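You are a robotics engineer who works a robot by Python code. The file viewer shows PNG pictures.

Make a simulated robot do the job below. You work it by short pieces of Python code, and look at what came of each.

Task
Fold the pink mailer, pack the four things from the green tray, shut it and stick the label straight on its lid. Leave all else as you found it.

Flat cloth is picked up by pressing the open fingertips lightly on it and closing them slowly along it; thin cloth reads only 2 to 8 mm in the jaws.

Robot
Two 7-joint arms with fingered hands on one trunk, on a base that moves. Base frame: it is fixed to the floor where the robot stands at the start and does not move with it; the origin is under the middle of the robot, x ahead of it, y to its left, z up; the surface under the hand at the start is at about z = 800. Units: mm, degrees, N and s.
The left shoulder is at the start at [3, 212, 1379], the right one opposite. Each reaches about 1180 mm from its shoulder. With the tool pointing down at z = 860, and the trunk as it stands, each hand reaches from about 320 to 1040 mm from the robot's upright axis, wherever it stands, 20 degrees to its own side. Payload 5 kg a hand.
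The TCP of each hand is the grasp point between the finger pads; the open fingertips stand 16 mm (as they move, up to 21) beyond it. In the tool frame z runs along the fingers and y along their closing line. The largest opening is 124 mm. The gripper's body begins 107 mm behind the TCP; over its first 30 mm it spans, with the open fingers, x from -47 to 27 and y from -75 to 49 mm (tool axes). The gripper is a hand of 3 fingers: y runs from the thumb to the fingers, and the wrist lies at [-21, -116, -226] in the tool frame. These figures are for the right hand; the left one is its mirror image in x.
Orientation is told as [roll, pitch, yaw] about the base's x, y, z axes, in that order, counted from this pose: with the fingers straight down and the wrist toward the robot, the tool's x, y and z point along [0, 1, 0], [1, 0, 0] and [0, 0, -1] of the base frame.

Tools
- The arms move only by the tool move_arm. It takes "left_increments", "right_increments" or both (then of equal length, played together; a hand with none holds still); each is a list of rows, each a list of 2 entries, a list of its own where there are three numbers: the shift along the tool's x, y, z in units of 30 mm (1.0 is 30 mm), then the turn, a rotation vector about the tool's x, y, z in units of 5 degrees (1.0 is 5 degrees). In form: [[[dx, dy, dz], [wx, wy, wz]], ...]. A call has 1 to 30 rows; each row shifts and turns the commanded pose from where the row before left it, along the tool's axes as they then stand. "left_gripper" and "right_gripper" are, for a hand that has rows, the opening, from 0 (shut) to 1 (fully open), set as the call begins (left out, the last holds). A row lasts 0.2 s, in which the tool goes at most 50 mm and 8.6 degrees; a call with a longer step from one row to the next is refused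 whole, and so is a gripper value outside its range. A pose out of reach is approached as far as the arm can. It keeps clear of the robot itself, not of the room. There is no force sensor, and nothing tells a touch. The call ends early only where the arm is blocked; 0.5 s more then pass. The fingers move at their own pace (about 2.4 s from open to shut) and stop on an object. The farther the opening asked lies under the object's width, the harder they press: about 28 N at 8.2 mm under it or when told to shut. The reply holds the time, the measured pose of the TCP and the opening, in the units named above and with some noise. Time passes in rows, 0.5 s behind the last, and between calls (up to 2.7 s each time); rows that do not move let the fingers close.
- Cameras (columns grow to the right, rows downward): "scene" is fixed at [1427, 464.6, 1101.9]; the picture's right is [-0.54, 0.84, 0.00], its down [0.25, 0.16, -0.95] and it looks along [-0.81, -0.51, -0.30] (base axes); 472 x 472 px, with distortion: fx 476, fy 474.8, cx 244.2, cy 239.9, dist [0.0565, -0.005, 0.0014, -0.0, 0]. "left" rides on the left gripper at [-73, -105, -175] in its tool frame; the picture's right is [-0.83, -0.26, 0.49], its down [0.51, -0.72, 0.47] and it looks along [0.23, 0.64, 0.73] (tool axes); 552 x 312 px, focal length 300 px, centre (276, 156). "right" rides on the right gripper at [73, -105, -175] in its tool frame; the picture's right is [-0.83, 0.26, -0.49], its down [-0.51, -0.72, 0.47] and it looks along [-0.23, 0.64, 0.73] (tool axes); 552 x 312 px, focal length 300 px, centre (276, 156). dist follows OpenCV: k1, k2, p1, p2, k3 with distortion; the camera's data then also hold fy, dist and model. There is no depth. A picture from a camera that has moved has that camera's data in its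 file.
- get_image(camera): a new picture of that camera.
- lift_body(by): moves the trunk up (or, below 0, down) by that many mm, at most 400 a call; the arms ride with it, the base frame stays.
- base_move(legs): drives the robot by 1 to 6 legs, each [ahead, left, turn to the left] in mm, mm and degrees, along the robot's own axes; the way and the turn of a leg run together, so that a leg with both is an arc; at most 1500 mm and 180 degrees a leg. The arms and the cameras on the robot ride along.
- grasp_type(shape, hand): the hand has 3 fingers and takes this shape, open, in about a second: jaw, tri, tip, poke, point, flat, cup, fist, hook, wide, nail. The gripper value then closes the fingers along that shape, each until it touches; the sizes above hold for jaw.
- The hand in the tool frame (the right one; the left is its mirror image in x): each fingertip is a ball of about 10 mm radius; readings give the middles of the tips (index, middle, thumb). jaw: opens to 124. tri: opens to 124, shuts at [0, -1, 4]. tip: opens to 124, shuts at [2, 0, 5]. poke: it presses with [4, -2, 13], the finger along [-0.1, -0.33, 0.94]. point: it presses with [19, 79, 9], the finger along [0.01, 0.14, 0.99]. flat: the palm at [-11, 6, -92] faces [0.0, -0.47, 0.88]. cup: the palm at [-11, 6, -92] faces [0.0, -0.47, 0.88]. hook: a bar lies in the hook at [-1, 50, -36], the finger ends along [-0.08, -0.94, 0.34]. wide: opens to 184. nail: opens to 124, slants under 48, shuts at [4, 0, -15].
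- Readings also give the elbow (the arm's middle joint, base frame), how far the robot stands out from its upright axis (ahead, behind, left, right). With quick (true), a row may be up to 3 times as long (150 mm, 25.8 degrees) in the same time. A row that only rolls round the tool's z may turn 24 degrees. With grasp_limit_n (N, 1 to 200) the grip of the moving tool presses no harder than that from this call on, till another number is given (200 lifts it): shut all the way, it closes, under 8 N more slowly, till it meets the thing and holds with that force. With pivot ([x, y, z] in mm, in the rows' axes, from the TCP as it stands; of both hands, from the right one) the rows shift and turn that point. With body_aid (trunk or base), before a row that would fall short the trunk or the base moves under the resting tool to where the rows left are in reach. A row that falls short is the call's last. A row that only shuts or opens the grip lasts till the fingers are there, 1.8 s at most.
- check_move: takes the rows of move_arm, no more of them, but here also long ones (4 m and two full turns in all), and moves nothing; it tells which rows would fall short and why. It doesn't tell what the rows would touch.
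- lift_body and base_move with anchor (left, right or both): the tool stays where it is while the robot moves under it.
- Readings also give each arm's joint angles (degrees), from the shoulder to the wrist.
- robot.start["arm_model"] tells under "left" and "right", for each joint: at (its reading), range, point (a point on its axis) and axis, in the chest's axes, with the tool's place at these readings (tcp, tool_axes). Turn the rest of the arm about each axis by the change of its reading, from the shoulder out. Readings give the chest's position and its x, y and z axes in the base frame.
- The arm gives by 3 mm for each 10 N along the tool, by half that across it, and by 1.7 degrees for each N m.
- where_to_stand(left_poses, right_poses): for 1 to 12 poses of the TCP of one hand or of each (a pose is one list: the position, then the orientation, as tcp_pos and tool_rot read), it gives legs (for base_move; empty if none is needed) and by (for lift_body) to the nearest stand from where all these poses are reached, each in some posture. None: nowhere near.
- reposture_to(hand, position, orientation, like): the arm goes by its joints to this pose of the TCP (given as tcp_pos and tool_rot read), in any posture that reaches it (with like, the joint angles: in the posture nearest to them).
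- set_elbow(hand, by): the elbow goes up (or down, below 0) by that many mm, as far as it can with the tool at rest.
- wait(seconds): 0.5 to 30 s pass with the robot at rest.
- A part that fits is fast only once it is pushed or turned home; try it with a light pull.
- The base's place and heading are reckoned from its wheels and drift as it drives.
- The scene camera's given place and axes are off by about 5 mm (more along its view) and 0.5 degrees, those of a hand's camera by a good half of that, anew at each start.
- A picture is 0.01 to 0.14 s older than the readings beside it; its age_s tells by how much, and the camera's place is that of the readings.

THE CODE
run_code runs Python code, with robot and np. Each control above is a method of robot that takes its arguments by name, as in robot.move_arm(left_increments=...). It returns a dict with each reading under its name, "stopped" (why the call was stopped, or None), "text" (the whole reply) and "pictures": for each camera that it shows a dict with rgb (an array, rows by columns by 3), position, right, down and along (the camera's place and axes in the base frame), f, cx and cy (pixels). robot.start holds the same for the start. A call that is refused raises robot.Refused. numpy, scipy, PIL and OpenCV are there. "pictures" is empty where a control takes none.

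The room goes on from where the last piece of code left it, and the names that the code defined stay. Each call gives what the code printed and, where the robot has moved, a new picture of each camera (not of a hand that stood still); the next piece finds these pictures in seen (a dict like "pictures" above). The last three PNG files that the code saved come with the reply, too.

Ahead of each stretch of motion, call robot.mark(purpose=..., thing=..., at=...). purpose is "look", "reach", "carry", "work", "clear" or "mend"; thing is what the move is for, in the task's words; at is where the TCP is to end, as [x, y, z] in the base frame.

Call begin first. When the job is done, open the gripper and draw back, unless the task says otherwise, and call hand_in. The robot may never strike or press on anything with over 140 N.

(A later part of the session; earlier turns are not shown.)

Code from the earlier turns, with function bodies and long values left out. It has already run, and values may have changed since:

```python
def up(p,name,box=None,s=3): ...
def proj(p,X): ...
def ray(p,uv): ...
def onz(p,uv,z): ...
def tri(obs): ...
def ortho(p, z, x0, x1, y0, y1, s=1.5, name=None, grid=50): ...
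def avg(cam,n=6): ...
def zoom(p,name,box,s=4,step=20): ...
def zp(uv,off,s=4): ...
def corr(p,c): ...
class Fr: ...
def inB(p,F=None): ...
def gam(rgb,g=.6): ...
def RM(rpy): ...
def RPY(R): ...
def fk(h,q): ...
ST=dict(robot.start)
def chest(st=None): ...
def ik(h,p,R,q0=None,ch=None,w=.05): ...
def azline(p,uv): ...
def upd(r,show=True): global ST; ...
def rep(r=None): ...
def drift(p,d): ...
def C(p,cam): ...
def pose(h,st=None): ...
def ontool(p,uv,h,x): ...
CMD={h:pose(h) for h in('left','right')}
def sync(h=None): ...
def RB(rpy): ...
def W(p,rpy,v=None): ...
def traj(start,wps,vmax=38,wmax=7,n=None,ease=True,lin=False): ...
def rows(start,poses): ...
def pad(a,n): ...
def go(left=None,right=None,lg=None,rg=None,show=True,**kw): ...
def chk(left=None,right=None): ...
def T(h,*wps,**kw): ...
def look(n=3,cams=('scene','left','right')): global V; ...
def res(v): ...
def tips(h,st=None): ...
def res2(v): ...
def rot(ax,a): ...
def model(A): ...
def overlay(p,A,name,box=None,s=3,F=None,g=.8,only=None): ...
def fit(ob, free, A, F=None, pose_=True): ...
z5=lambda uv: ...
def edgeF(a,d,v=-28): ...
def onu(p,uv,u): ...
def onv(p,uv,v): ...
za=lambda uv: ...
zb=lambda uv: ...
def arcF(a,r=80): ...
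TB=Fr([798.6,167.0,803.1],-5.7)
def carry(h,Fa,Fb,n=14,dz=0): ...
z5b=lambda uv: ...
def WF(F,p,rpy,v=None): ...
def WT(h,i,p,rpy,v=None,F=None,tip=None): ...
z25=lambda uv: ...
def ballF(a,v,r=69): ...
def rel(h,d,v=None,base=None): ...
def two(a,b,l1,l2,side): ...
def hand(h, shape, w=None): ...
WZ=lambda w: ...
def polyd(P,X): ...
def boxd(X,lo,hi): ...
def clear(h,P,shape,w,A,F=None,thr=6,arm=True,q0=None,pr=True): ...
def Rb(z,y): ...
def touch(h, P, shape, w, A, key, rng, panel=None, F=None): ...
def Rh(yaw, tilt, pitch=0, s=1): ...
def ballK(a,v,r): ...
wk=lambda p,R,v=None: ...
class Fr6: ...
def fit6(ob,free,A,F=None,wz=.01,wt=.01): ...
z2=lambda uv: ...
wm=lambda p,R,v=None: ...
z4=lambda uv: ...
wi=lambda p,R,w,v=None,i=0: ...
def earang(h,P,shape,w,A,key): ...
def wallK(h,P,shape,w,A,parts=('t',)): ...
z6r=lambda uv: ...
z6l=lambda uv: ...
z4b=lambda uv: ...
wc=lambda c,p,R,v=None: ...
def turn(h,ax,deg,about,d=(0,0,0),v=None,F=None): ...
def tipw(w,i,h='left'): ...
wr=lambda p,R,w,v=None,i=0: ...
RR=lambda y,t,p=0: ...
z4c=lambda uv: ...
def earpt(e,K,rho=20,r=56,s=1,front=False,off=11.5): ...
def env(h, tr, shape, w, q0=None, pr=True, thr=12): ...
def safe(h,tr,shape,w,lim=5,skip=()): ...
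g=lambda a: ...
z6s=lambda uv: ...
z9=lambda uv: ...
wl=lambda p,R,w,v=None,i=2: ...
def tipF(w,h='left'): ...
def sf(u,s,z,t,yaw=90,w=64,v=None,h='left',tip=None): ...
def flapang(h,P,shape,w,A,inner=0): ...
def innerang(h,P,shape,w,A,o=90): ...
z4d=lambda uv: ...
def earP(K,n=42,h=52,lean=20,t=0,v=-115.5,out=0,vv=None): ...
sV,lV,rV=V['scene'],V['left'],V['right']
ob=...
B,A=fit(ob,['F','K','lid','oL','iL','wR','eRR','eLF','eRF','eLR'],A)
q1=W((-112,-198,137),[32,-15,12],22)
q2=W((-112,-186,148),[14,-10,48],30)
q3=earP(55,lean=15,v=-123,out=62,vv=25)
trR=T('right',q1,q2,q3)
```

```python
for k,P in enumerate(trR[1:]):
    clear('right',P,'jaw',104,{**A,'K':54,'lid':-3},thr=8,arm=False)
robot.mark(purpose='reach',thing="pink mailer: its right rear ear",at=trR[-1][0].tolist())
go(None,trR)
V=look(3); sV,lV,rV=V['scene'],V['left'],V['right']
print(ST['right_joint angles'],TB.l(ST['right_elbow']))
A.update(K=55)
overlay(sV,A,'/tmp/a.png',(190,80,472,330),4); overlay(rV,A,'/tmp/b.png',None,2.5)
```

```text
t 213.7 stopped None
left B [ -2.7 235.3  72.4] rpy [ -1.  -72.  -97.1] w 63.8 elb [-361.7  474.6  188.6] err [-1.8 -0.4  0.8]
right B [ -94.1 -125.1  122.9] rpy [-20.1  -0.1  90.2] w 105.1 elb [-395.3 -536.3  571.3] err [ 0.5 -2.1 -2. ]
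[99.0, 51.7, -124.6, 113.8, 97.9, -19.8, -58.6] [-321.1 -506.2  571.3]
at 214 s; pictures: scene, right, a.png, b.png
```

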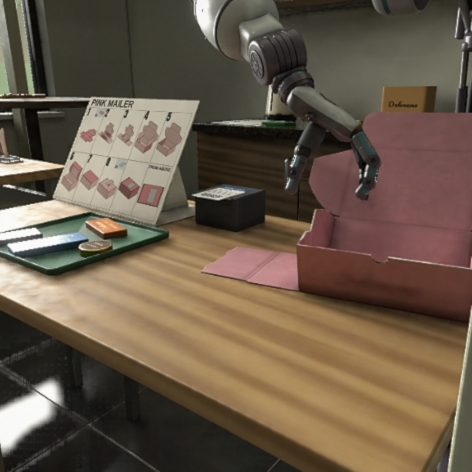

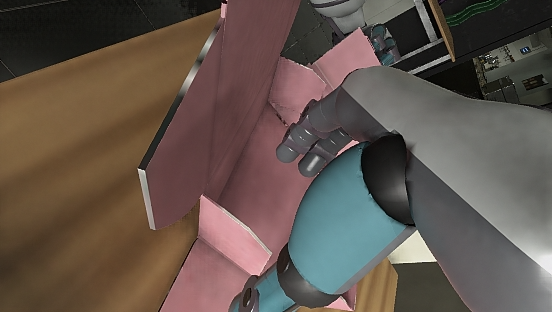

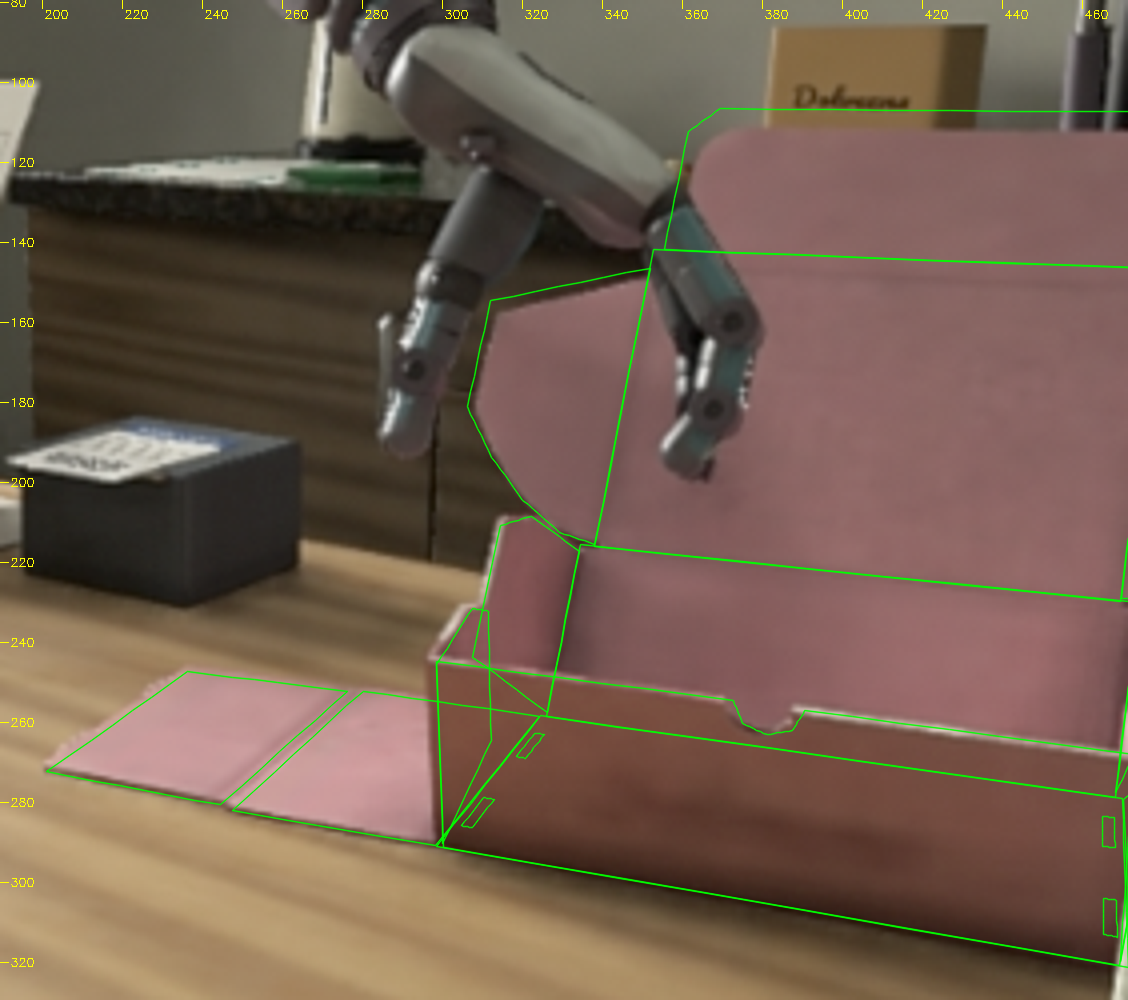

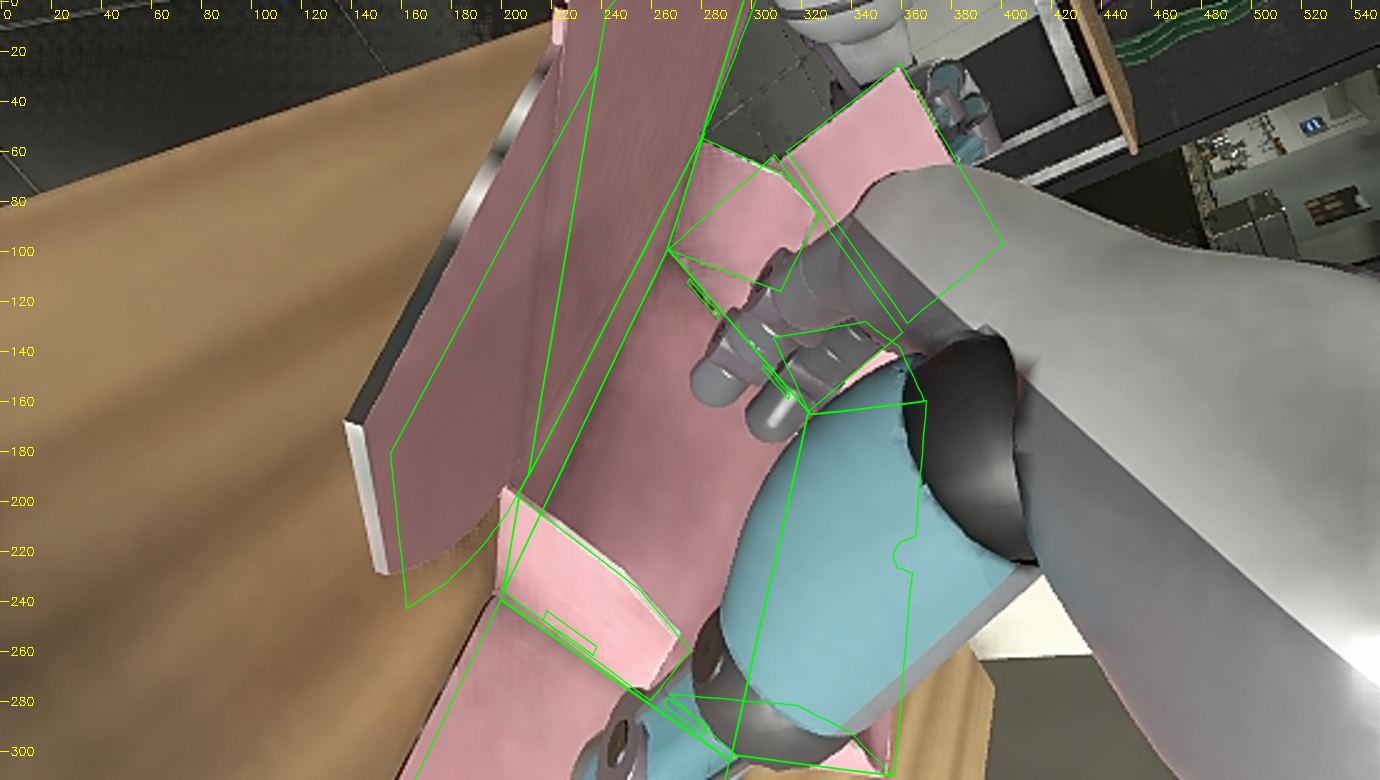

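```python
K0=53.5
tr=T('right',earP(K0,lean=15,v=-119,out=20,vv=22),earP(K0,lean=15,v=-116.5,vv=10))
safe('right',tr,'jaw',60)
robot.mark(purpose='reach',thing="pink mailer: pinch its right rear ear",at=tr[-1][0].tolist())
go(None,pad(tr,11),rg=0,grasp_limit_n=200)
assert ST['right_grip_width']<6
tr=T('right',*[earP(k,lean=15,v=-116.5,vv=10) for k in np.linspace(K0,88,6)[1:]],wmax=5)
safe('right',tr,'jaw',3)
robot.mark(purpose='work',thing="pink mailer: hold the back wall upright",at=tr[-1][0].tolist())
go(None,tr)
V=look(3); sV,lV,rV=V['scene'],V['left'],V['right']
A.update(K=88,eRR=90,lid=0)
overlay(sV,A,'/tmp/a.png',(190,60,472,330),4); overlay(rV,A,'/tmp/b.png',None,2.5); overlay(lV,A,'/tmp/c.png',None,2.5)
```

```text
right {} q [94, 47, -125, 108, 96, -15, -60]
t 216.3 stopped None
left B [ -2.4 235.5  72.8] rpy [ -0.9 -72.  -97.2] w 63.8 elb [-361.1  476.7  190.9] err [-1.4 -0.2  1.2]
right B [ -75.5 -116.7   66. ] rpy [-21.4   0.1  90.2] w 36.6 elb [-376.  -518.2  526.5] err [-0.3 -0.2 -0.8]
Traceback (most recent call last):
  File "code136", line 6, in <module>
    assert ST['right_grip_width']<6
           ^^^^^^^^^^^^^^^^^^^^^^^^
AssertionError
at 217 s; pictures: scene, right
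```

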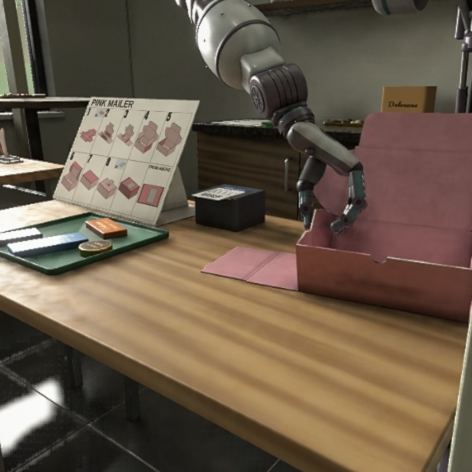

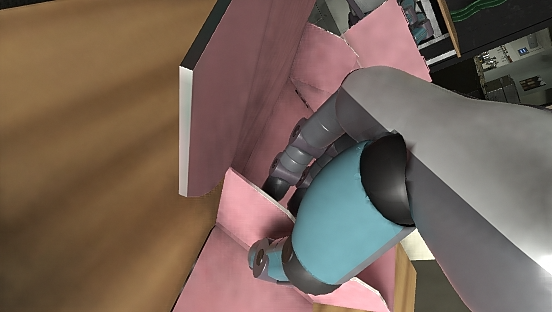

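```python
go(None,[CMD['right'][:2]],rg=0)
print(ST['right_fingertips'],np.round(B.l(tips('right'))))
```

```text
t 218.1 stopped None
left B [ -2.2 235.4  72.8] rpy [ -0.9 -72.  -97.2] w 63.8 elb [-361.1  476.7  190.9] err [-1.3 -0.3  1.2]
right B [ -75.4 -116.6   65.8] rpy [-21.4   0.1  90.3] w 0.1 elb [-376.  -518.2  526.5] err [-0.3 -0.1 -1. ]
[[7.7, 6.8, 4.4], [-15.4, 5.5, 4.9], [0.2, -11.5, 2.6]] [[ -81. -110.   59.]
 [ -59. -111.   67.]
 [ -75. -128.   63.]]
at 218 s; pictures: scene, right
```

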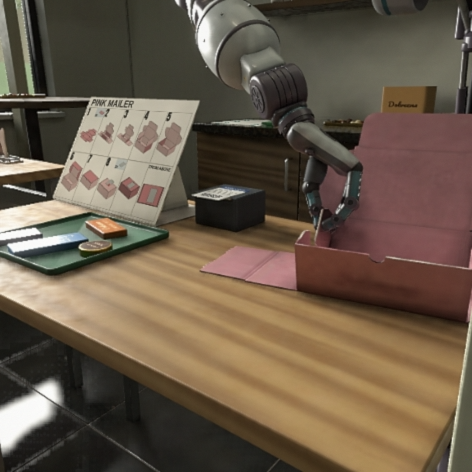

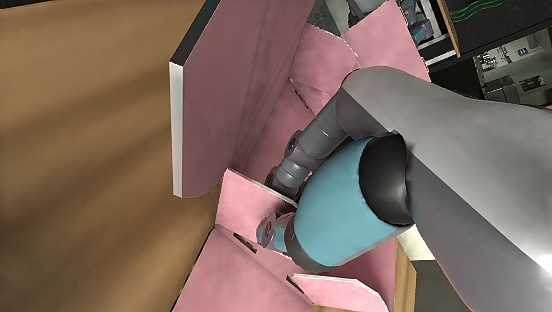

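```python
tr=T('right',*[earP(k,lean=15,v=-116.5,vv=10) for k in np.linspace(K0,88,6)[1:]],wmax=5)
safe('right',tr,'jaw',3)
robot.mark(purpose='work',thing="pink mailer: hold the back wall upright",at=tr[-1][0].tolist())
go(None,tr)
V=look(3); sV,lV,rV=V['scene'],V['left'],V['right']
A.update(K=88,eRR=90,lid=0)
overlay(sV,A,'/tmp/a.png',(190,60,472,330),4); overlay(rV,A,'/tmp/b.png',None,2.5); overlay(lV,A,'/tmp/c.png',None,2.5)
```

```text
right {} q [84, 35, -110, 79, 130, -56, -73]
t 220.1 stopped None
left B [ -2.  235.7  72.9] rpy [ -0.7 -72.  -97.2] w 63.8 elb [-361.1  476.7  190.9] err [-1.  -0.1  1.3]
right B [ -38.7 -118.2   53.8] rpy [12.7 -0.3 90.1] w 0.1 elb [-298.  -443.5  481.4] err [-0.9 -1.7  0.4]
at 220 s; pictures: scene, right, a.png, b.png, c.png
```

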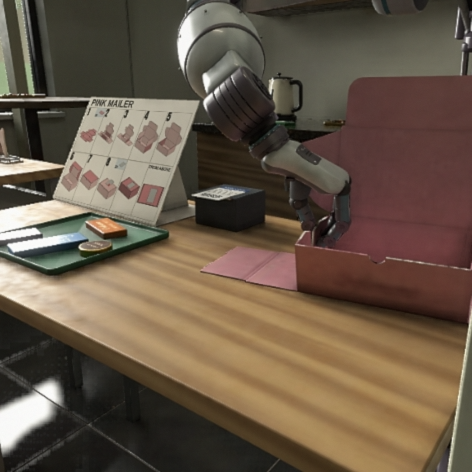

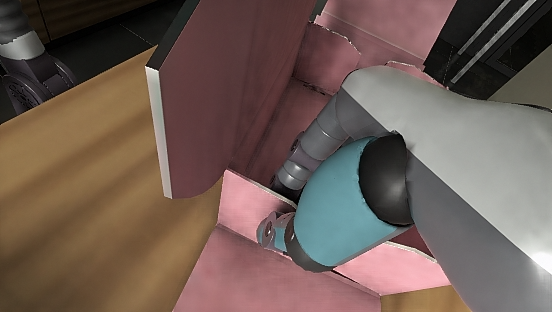

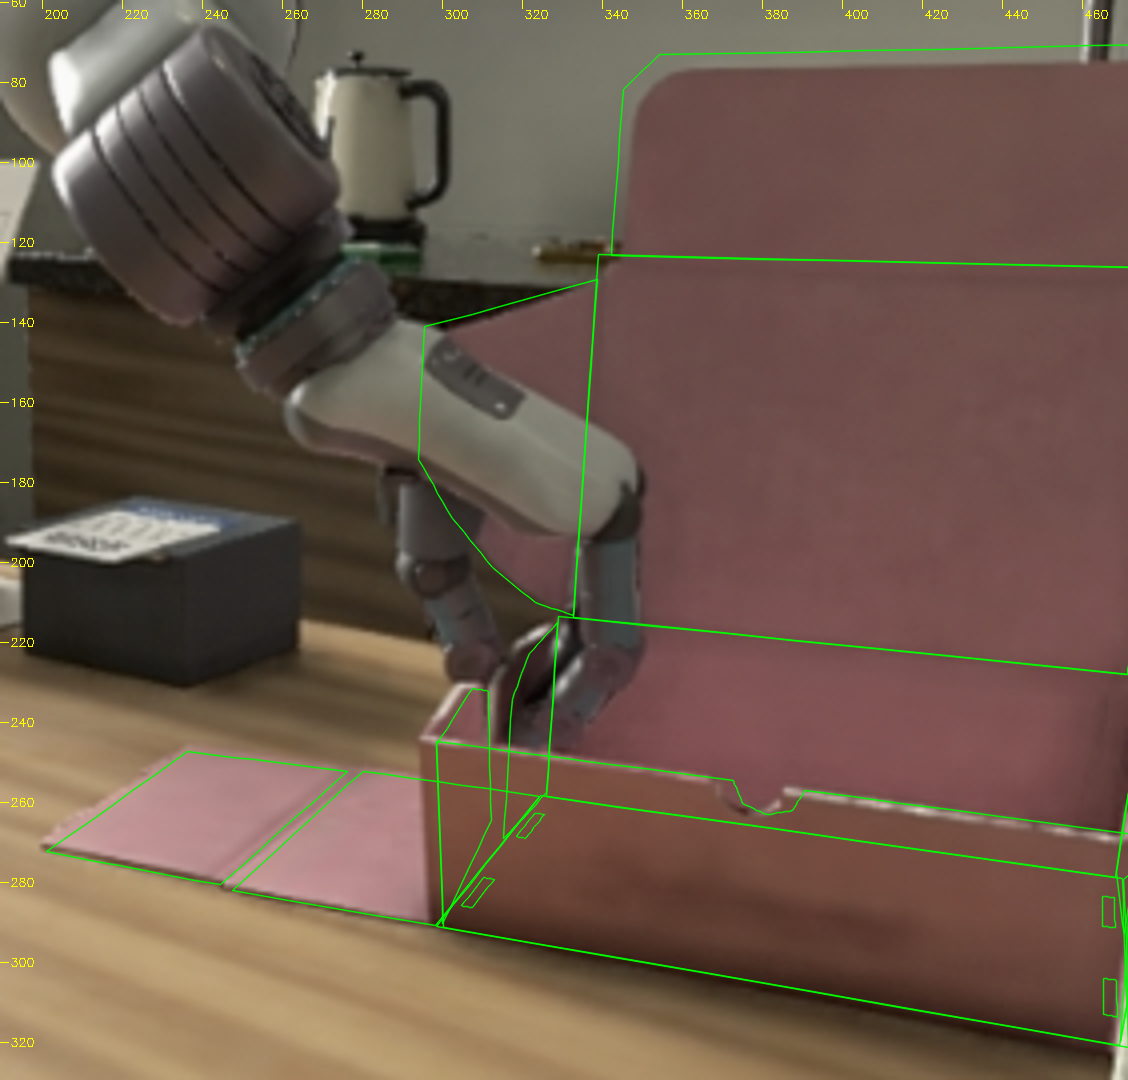

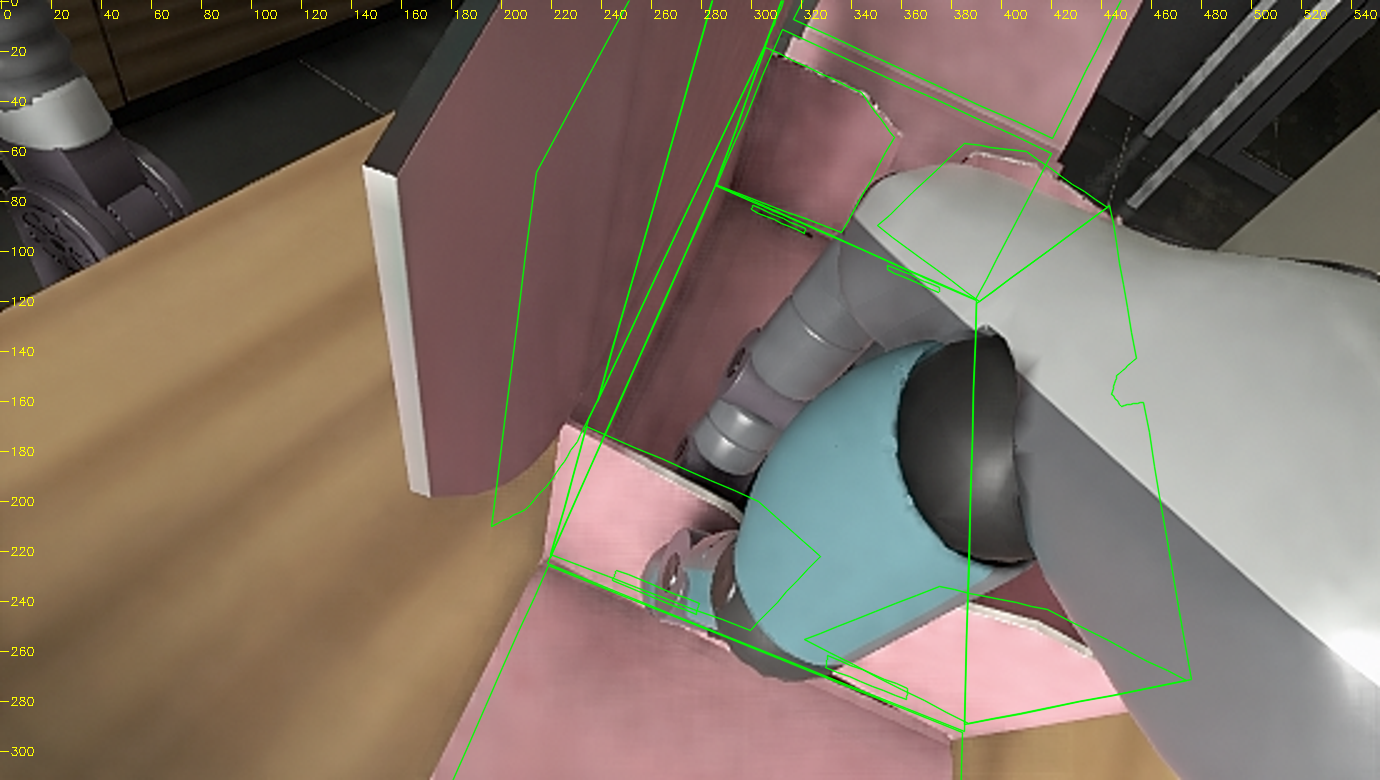

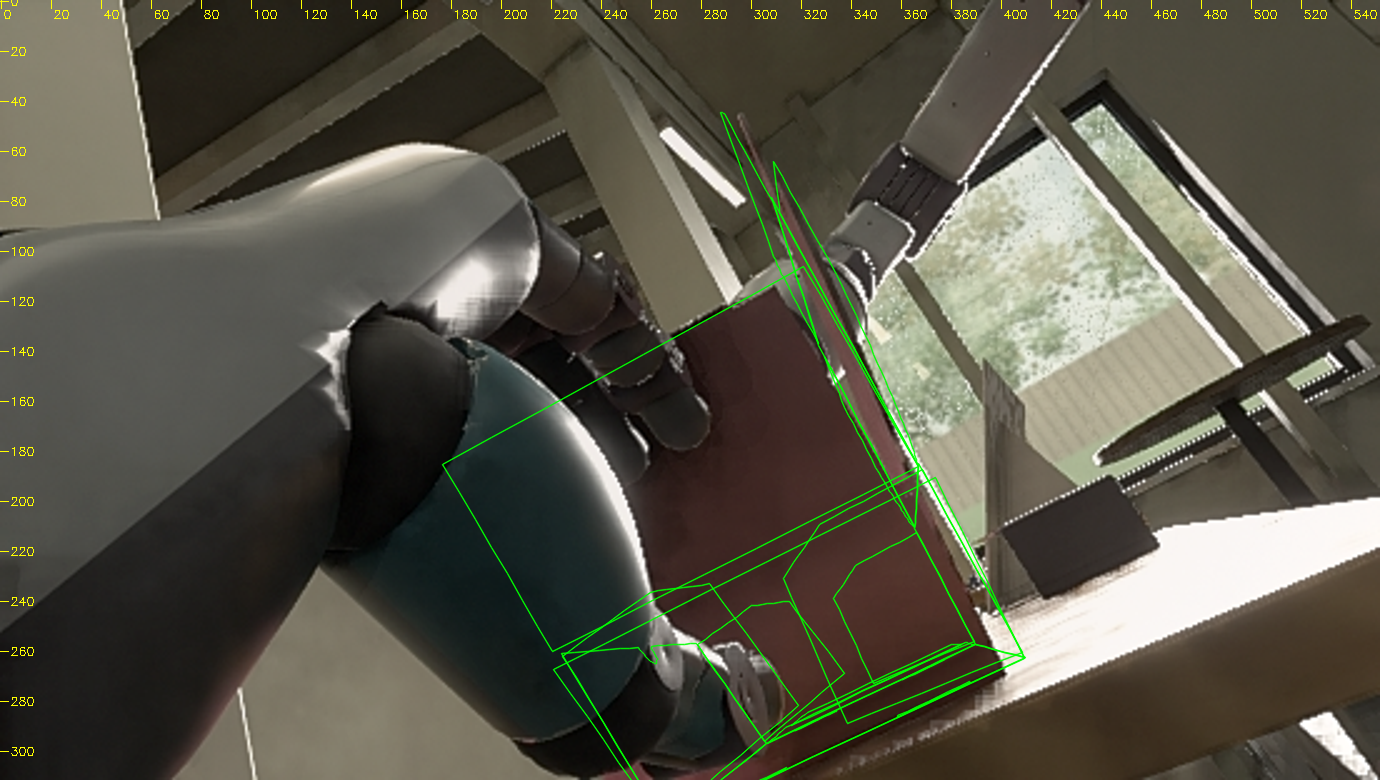

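```python
ob=[(sV,'F',(159.5,-114.5),(295.3,243.5)),(sV,'F',(78,-116),(297,290)),(sV,'F',(148,0),(376.5,262.5)),(sV,'base',(70.5,-287.5),(199.5,270.8)),(sV,'base',(-70.5,-287.5),(235.5,246)),(sV,'base',(77.5,-201),(246.5,281)),(sV,'lid',(-314,-108),(341,125)),
(rV,'base',(-77.5,-117.5),(217.5,225)),(rV,'base',(77.5,-117.5),(380,295)),(rV,'K',(-161,-114.5),(225,170)),(rV,'eLR',(-141,186.5),(359.5,53)),(rV,'eLF',(141,186.5),(389,61)),(rV,'F',(159.5,114.5),(447,87)),(rV,'wR',(-282,-181),(152,67)),(rV,'wR',(-225,-181),(167,198)),(rV,'oL',(77.5,201),(423,64)),
(lV,'base',(-78,117.5),(401,269)),(lV,'iL',(-70.5,287.5),(310,116))]
B,A=fit(ob,['F','K','lid','oL','iL','eLF','eLR','wR'],A); rep()
print(np.round(B.l(tips('left'))))
```

```text
fit [736.7 283.8 803.1] 7.96 {'F': 78.2, 'K': 83.2, 'lid': 4.7, 'oL': 51.6, 'iL': 25.4, 'eLF': 88.3, 'eLR': 89.5, 'wR': -0.8} res [ -1.2   0.4  -1.9   0.6  -0.7   0.3  -0.6   0.4   0.1   0.6  -2.3   0.2  -2.5  -1.7   0.3   4.1   4.8   5.5  -1.3  -2.7  -0.4  -0.1  -0.7  -0.1   0.6  -0.5
   3.9 -10.2  -2.9   8.8   1.3   1.7   3.   -4.    3.1  -0.9]
t 220.1 stopped None
left B [-10.3 240.3  72.9] rpy [ -0.7 -72.  -96. ] w 63.8 elb [-374.7  473.3  190.9] err [-1.  -0.1  1.3]
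right B [ -39.2 -114.3   53.8] rpy [12.7 -0.3 91.3] w 0.1 elb [-291.1 -445.3  481.4] err [-0.8 -1.7  0.4]
[[-20. 224. 111.]
 [  3. 221. 111.]
 [ -9. 250.  31.]]
at 220 s; pictures: none, as the robot has not moved
```

```python
ob3=[o for o in ob if o[1]!='wR']
A['iL']=3
B,A=fit(ob3,['F','K','lid','oL','eLF','eLR'],A); rep()
overlay(rV,A,'/tmp/b.png',None,2.5); overlay(lV,A,'/tmp/c.png',None,2.5)
print(np.round(B.l(tips('left'))))
wp=[sf(-6,98,112,72,v=14),sf(-2,62,129,69,v=16),sf(0,12,138,64,v=16),sf(0,-20,135,60,v=12),sf(0,-43,120,53,v=10)]
for P in wp: print(np.round(B.l(P[0])),flapang('left',P,'wide',64,A),innerang('left',P,'wide',64,A))
```

```text
fit [736.2 285.1 803.1] 7.31 {'F': 78.6, 'K': 85.0, 'lid': -0.5, 'oL': 49.5, 'eLF': 88.4, 'eLR': 86.4} res [-0.4 -0.1 -1.2  0.3 -0.3  0.1  0.8 -0.3  2.   0.2 -1.3 -0.3  0.2 -1.8 -0.4  0.9  3.1  4.1  1.6 -5.1  1.5  0.2 -0.5 -0.1  1.  -0.6  1.4  2.3  2.2 -3.4  2.3
 -1.2]
t 220.1 stopped None
left B [-12.7 238.7  72.9] rpy [ -0.7 -72.  -95.3] w 63.8 elb [-379.8  467.6  190.9] err [-1.  -0.1  1.3]
right B [ -37.5 -116.2   53.8] rpy [12.7 -0.3 92. ] w 0.1 elb [-285.7 -450.   481.4] err [-0.8 -1.8  0.4]
[[-22. 222. 111.]
 [  1. 220. 111.]
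 [-11. 249.  31.]]
[-10. 232.  74.] (53, 'm2', 172) None
[ -5. 198.  92.] (69, 'm3', 143) None
[ -3. 151. 102.] (90, 'i3', 139) (0, 'i3', 57)
[ -3. 121. 101.] (90, 'm2', 164) (36, 'm3', 53)
[ -3. 102.  89.] (90, 'i1', 172) (65, 'i3', 52)
at 220 s; pictures: b.png, c.png
```

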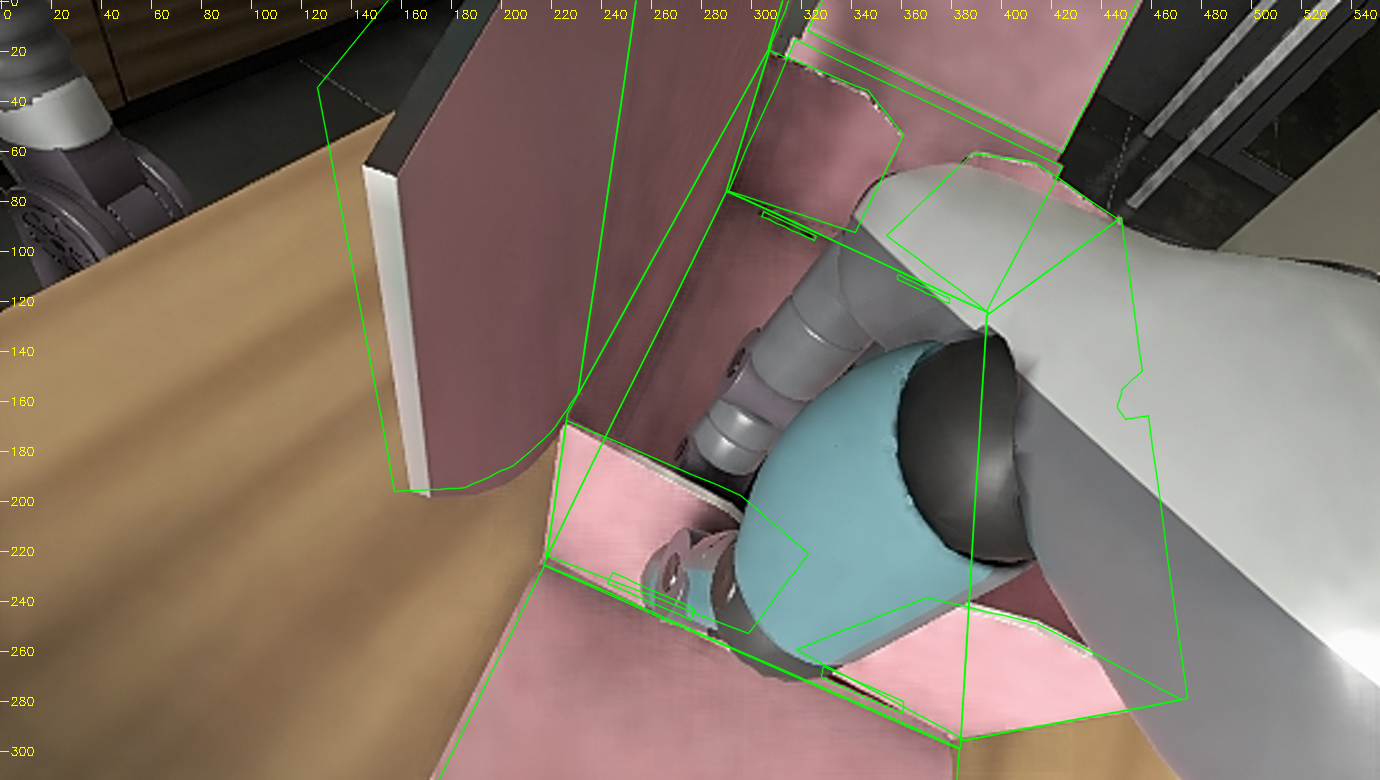

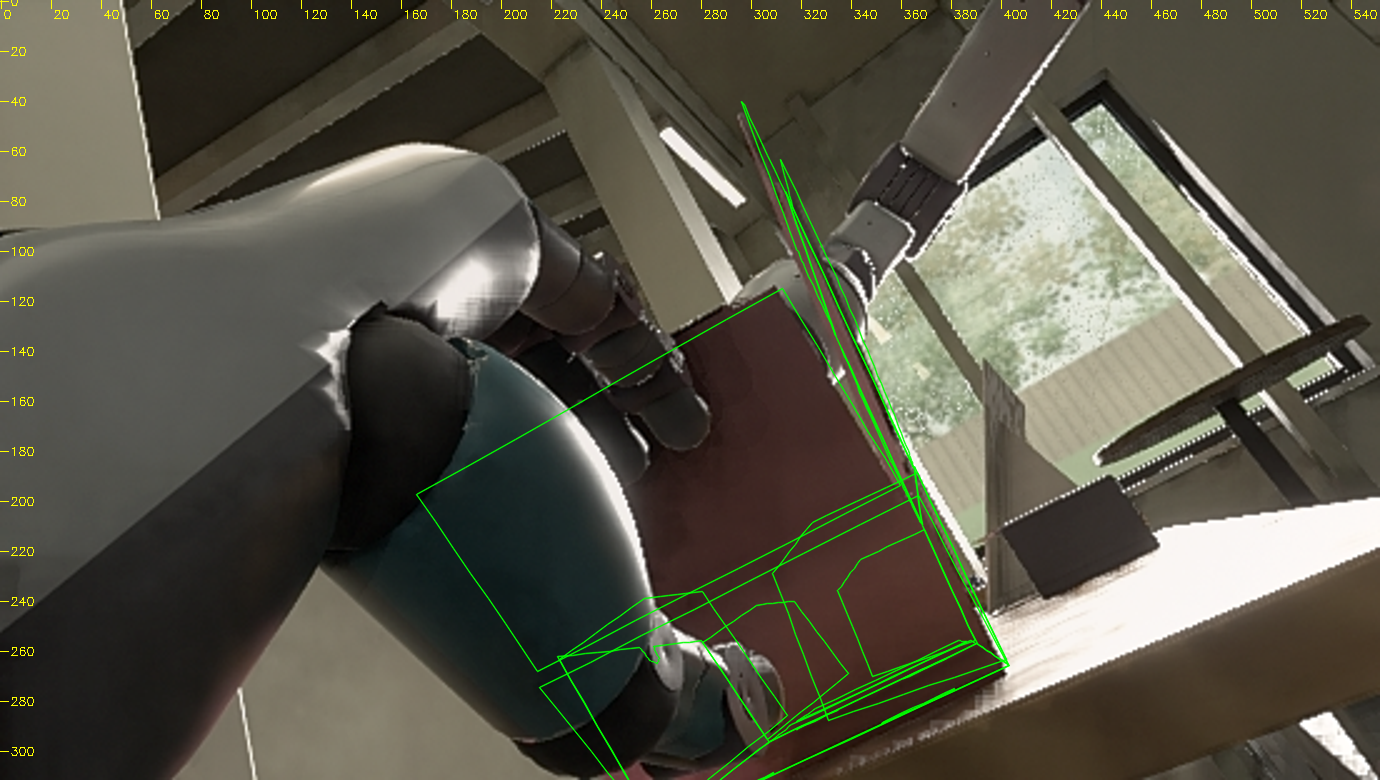

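```python
hinge=np.array([-78,0,0.])
trR=T('right',turn('right',(0,1,0),2.5,hinge,v=3),n=4)
trL=T('left',sf(-6,66,130,69,v=16),sf(-2,12,138,64,v=16),sf(0,-20,135,60,v=12),sf(0,-43,120,53,v=10))
safe('left',trL,'wide',64); print(len(trL))
for P in trL[::3]: clear('left',P,'wide',64,{**A,'K':88,'oL':0},thr=8,arm=False)
robot.mark(purpose='work',thing="pink mailer: raise the left side wall and roll its inner wall over",at=trL[-1][0].tolist())
go(trL,trR)
V=look(3); sV,lV,rV=V['scene'],V['left'],V['right']
A.update(K=88,oL=90,iL=65)
overlay(sV,A,'/tmp/a.png',(190,60,472,330),4); overlay(rV,A,'/tmp/b.png',None,2.5); overlay(lV,A,'/tmp/c.png',None,2.5)
```

```text
left {} q [24, 29, -19, 79, 123, -71, -92]
12
    
    
    
eLR:t3 3    
t 222.9 stopped None
left B [ -4.8 101.4  90.8] rpy [ -0.1 -53.4 -89.9] w 64.2 elb [-407.1  473.1  178.9] err [-1.3 -0.8  1.8]
right B [ -37.4 -116.6   51.1] rpy [15.4 -0.2 92.1] w 0.1 elb [-280.  -440.4  476.6] err [-3.  -2.2 -0.5]
at 223 s; pictures: scene, left, a.png, b.png, c.png
```

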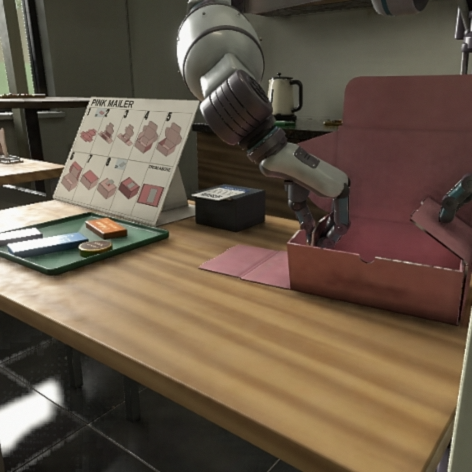

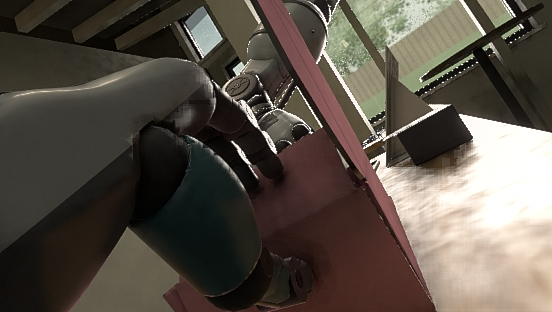

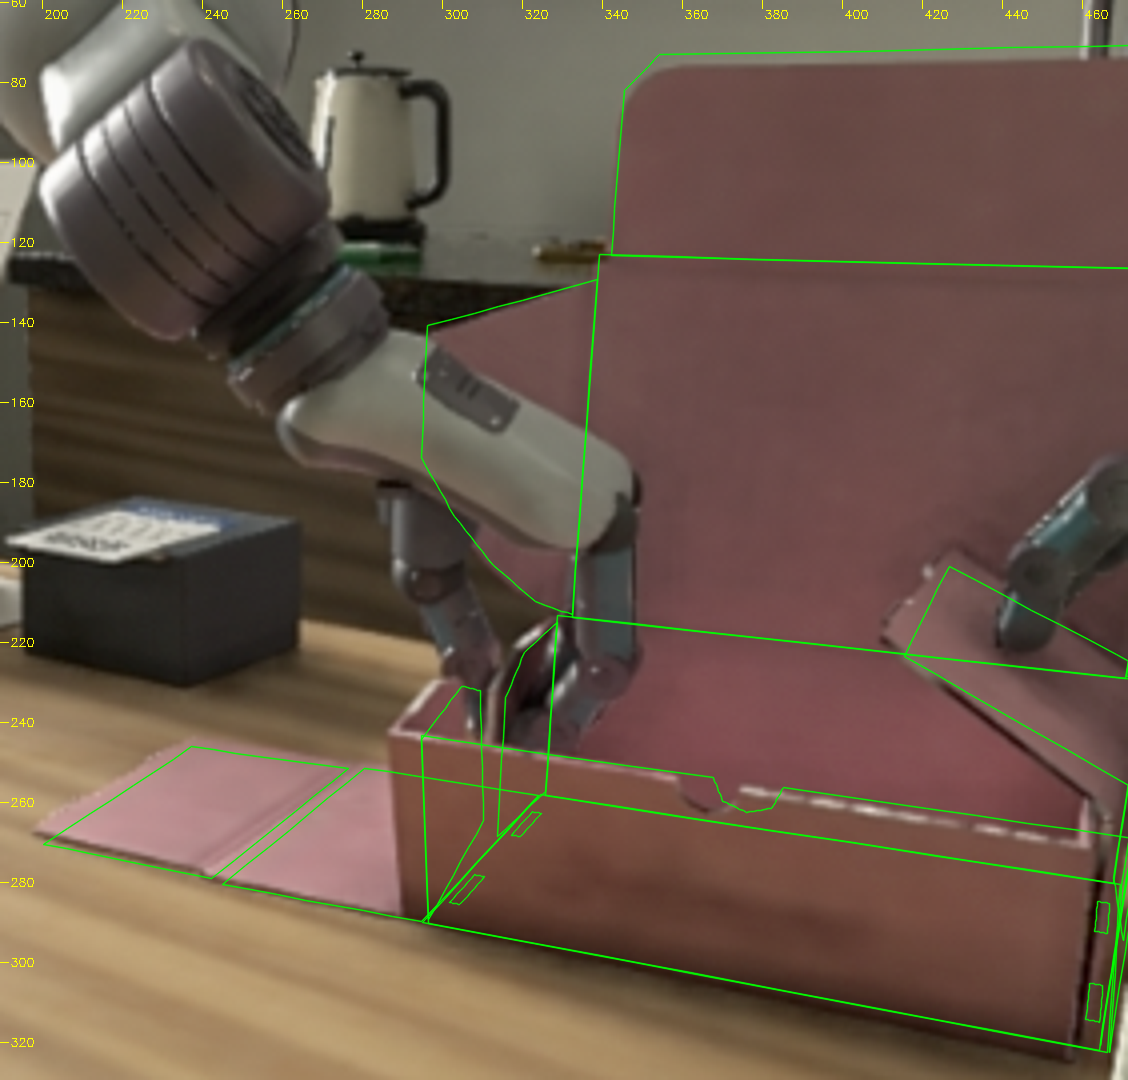

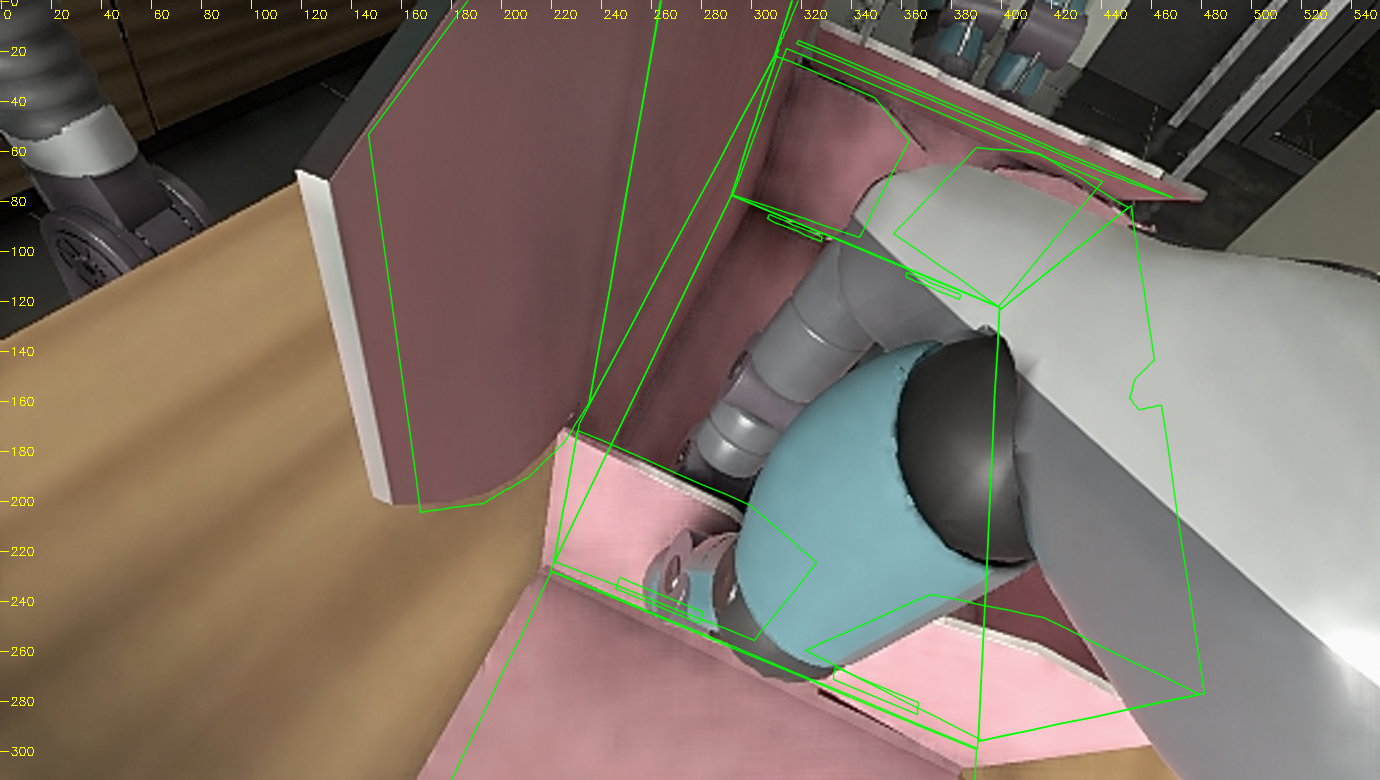

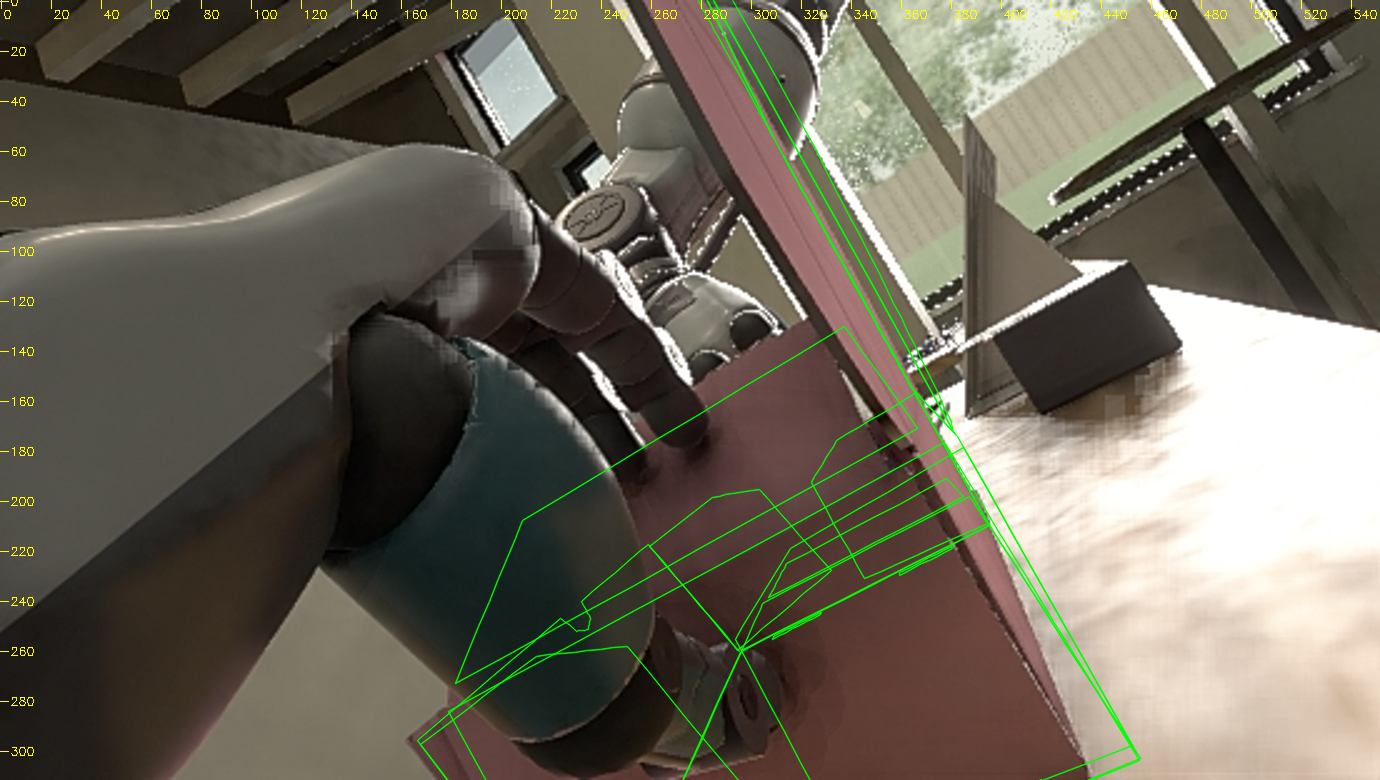

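```python
zoom(sV,'/tmp/a.png',(380,170,472,335),7); zoom(rV,'/tmp/b.png',(280,0,500,130),6)
ob=[(sV,'F',(159.5,-114.5),(287,242)),(sV,'F',(78,-116),(290,287.5)),(sV,'F',(148,0),(366.5,262)),(sV,'base',(70.5,-287.5),(198,267.5)),(sV,'base',(-70.5,-287.5),(238,244)),(sV,'base',(77.5,-201),(241.5,278)),(sV,'lid',(-314,-108),(340,125)),(sV,'F',(159.5,114.5),(461.5,270.5)),(sV,'F',(78,115),(457,324)),(sV,'iL',(70.5,287.5),(409.5,219.5)),(sV,'iL',(-70.5,287.5),(427,197)),(sV,'oL',(77.5,201),(466,263.5)),
(rV,'base',(-77.5,-117.5),(215.5,227)),(rV,'K',(-161,-114.5),(225,172)),(rV,'iL',(70.5,287.5),(481,77))]
A['iL']=57
B,A=fit(ob,['F','K','lid','oL','iL'],A); rep()
print(np.round(B.l(tips('left'))))
```

```text
fit [739.3 278.7 803.1] 4.5 {'F': 77.1, 'K': 88.5, 'lid': -5.4, 'oL': 90.4, 'iL': 58.7} res [ 0.7  0.4  0.1  0.7  0.4  0.5  0.8 -0.2  0.8  0.3 -0.1 -0.1  0.4 -1.9  0.4  0.1 -1.7 -0.9  0.8 -1.2  0.2  0.   0.  -0.5 -0.6  2.6  0.8 -1.5 -0.1  1. ]
t 222.9 stopped None
left B [-12.3 107.7  90.8] rpy [ -0.1 -53.4 -87.1] w 64.2 elb [-432.3  459.3  178.9] err [-1.3 -0.9  1.8]
right B [ -34.2 -111.6   51.1] rpy [15.4 -0.2 94.9] w 0.1 elb [-260.8 -446.9  476.6] err [-2.9 -2.3 -0.5]
[[-20.  79. 122.]
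 [  5.  80. 121.]
 [-13. 131.  54.]]
at 223 s; pictures: a.png, b.png
```

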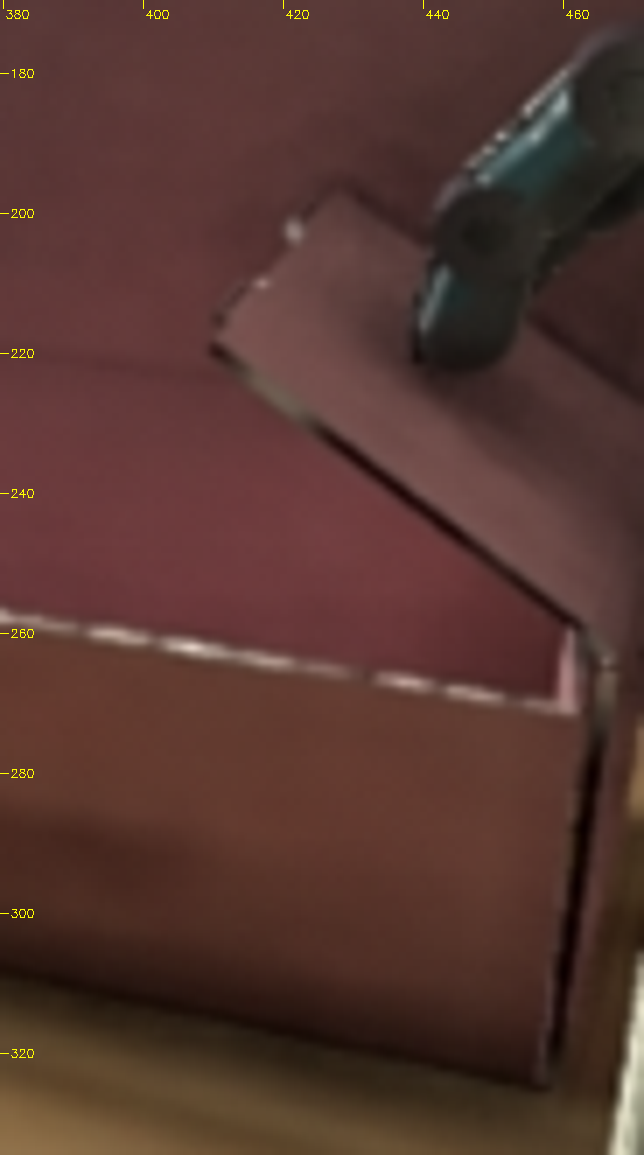

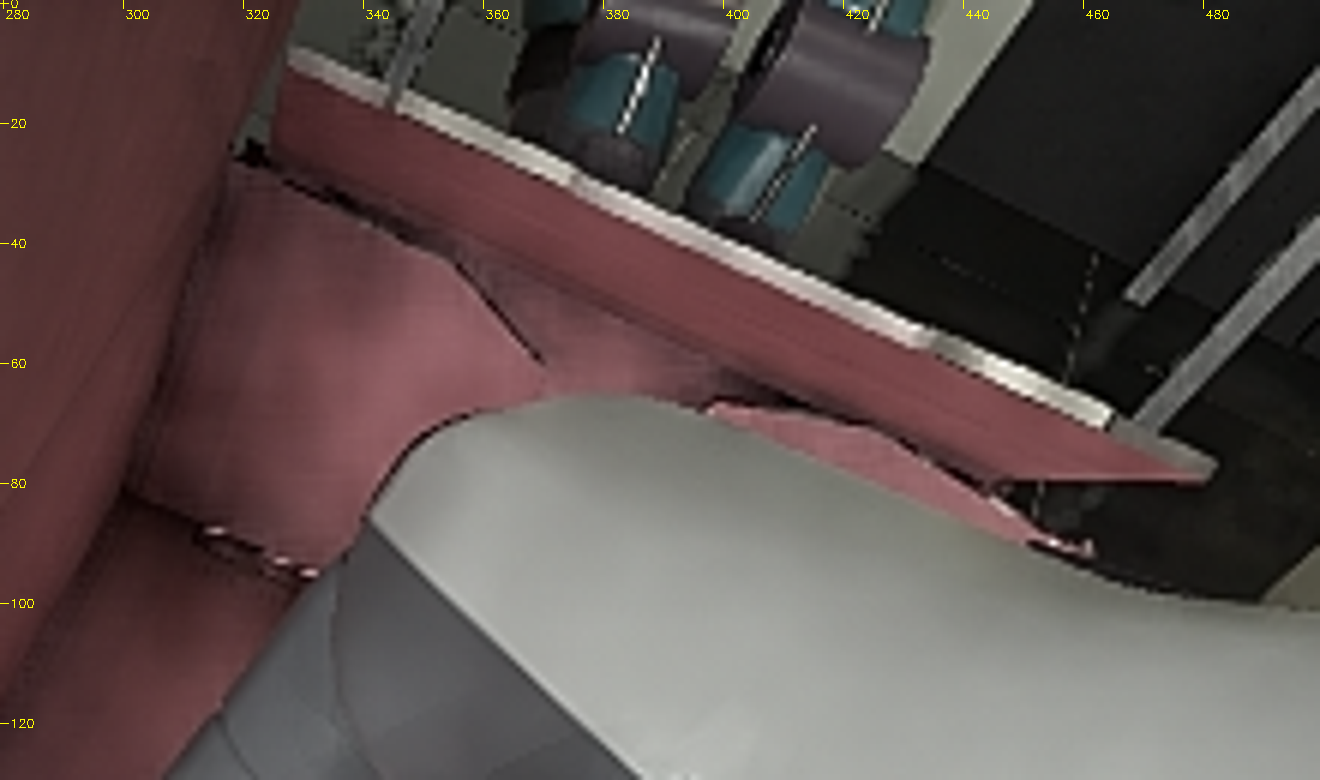

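```python
def ballp(psi,d):
    a=np.radians(psi); H=np.array([-6.5*np.sin(a/2),83.5+6.5*np.cos(a/2)])
    return H+d*np.array([-np.sin(a),np.cos(a)])+11.35*np.array([np.cos(a),np.sin(a)])
def rollP(psi,d,th,u,h='left',v=None,yaw=90):
    b=ballp(psi,d); D=b-np.array(th); w=np.linalg.norm(D)-21; t=np.degrees(np.arctan2(D[1],-D[0]))
    return sf(u,b[0],b[1],t,yaw=yaw,w=w,v=v,h=h),w,t
b=ballp(80,44.5); b2=ballp(102,42.5)
tr=T('left',sf(-7,b[0],b[1],45,v=9),sf(-7,b2[0],b2[1],36.5,v=9),wmax=5)
safe('left',tr,'wide',64)
for P in tr: print(np.round(B.l(P[0])),innerang('left',P,'wide',64,A),end=' '); clear('left',P,'wide',64,{**A,'iL':170},thr=6,arm=False)
robot.mark(purpose='work',thing="pink mailer: roll the left inner wall down",at=B.w([-10,110,50]).tolist())
go(tr)
P,w,t=rollP(125,40.5,(12.4,43),-7,v=5); print(w,t,np.round(B.l(P[0])))
tr=T('left',P,n=3)
go(tr,lg=w/184,grasp_limit_n=8)
V=look(3); sV,lV,rV=V['scene'],V['left'],V['right']
print(np.round(B.l(tips('left'))))
zoom(sV,'/tmp/a.png',(380,170,472,335),7); zoom(rV,'/tmp/b.png',(280,0,500,130),6)
```

```text
left {} q [29, 33, -27, 83, 111, -68, -83]
[-11. 107.  87.] (67, 'i3', 48) eLR:t3 -0 | oL:t3 1    
[-11. 104.  83.] (76, 'i3', 48) eLR:t3 -1 | oL:t3 1    
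[-10. 103.  78.] (86, 'i3', 46) eLR:t3 1 | oL:t3 3    
[-11. 104.  71.] (97, 'i3', 44) eLR:t3 3 | oL:t3 5    
[-10. 104.  68.] (103, 'i3', 44) eLR:t3 5    
t 224.5 stopped None
left B [-12.3 103.6  69.2] rpy [  0.  -36.9 -89.9] w 65.0 elb [-406.   485.5  208.8] err [-1.8 -0.4  1.2]
right B [ -34.1 -111.6   51.1] rpy [15.4 -0.2 94.8] w 0.1 elb [-261.  -444.4  474.8] err [-2.8 -2.3 -0.5]
43.96995402134513 27.072428250496188 [-11. 102.  61.]
t 225.7 stopped None
left B [-13.2 102.1  64.4] rpy [  0.1 -27.4 -89.8] w 59.1 elb [-392.   497.6  226. ] err [-2.7  0.3  2.9]
right B [ -34.1 -111.7   51.1] rpy [15.3 -0.3 94.9] w 0.1 elb [-261.  -444.4  474.8] err [-2.8 -2.4 -0.5]
[[-21.  61.  79.]
 [  3.  61.  80.]
 [-14. 131.  46.]]
at 226 s; pictures: scene, left, a.png, b.png
```

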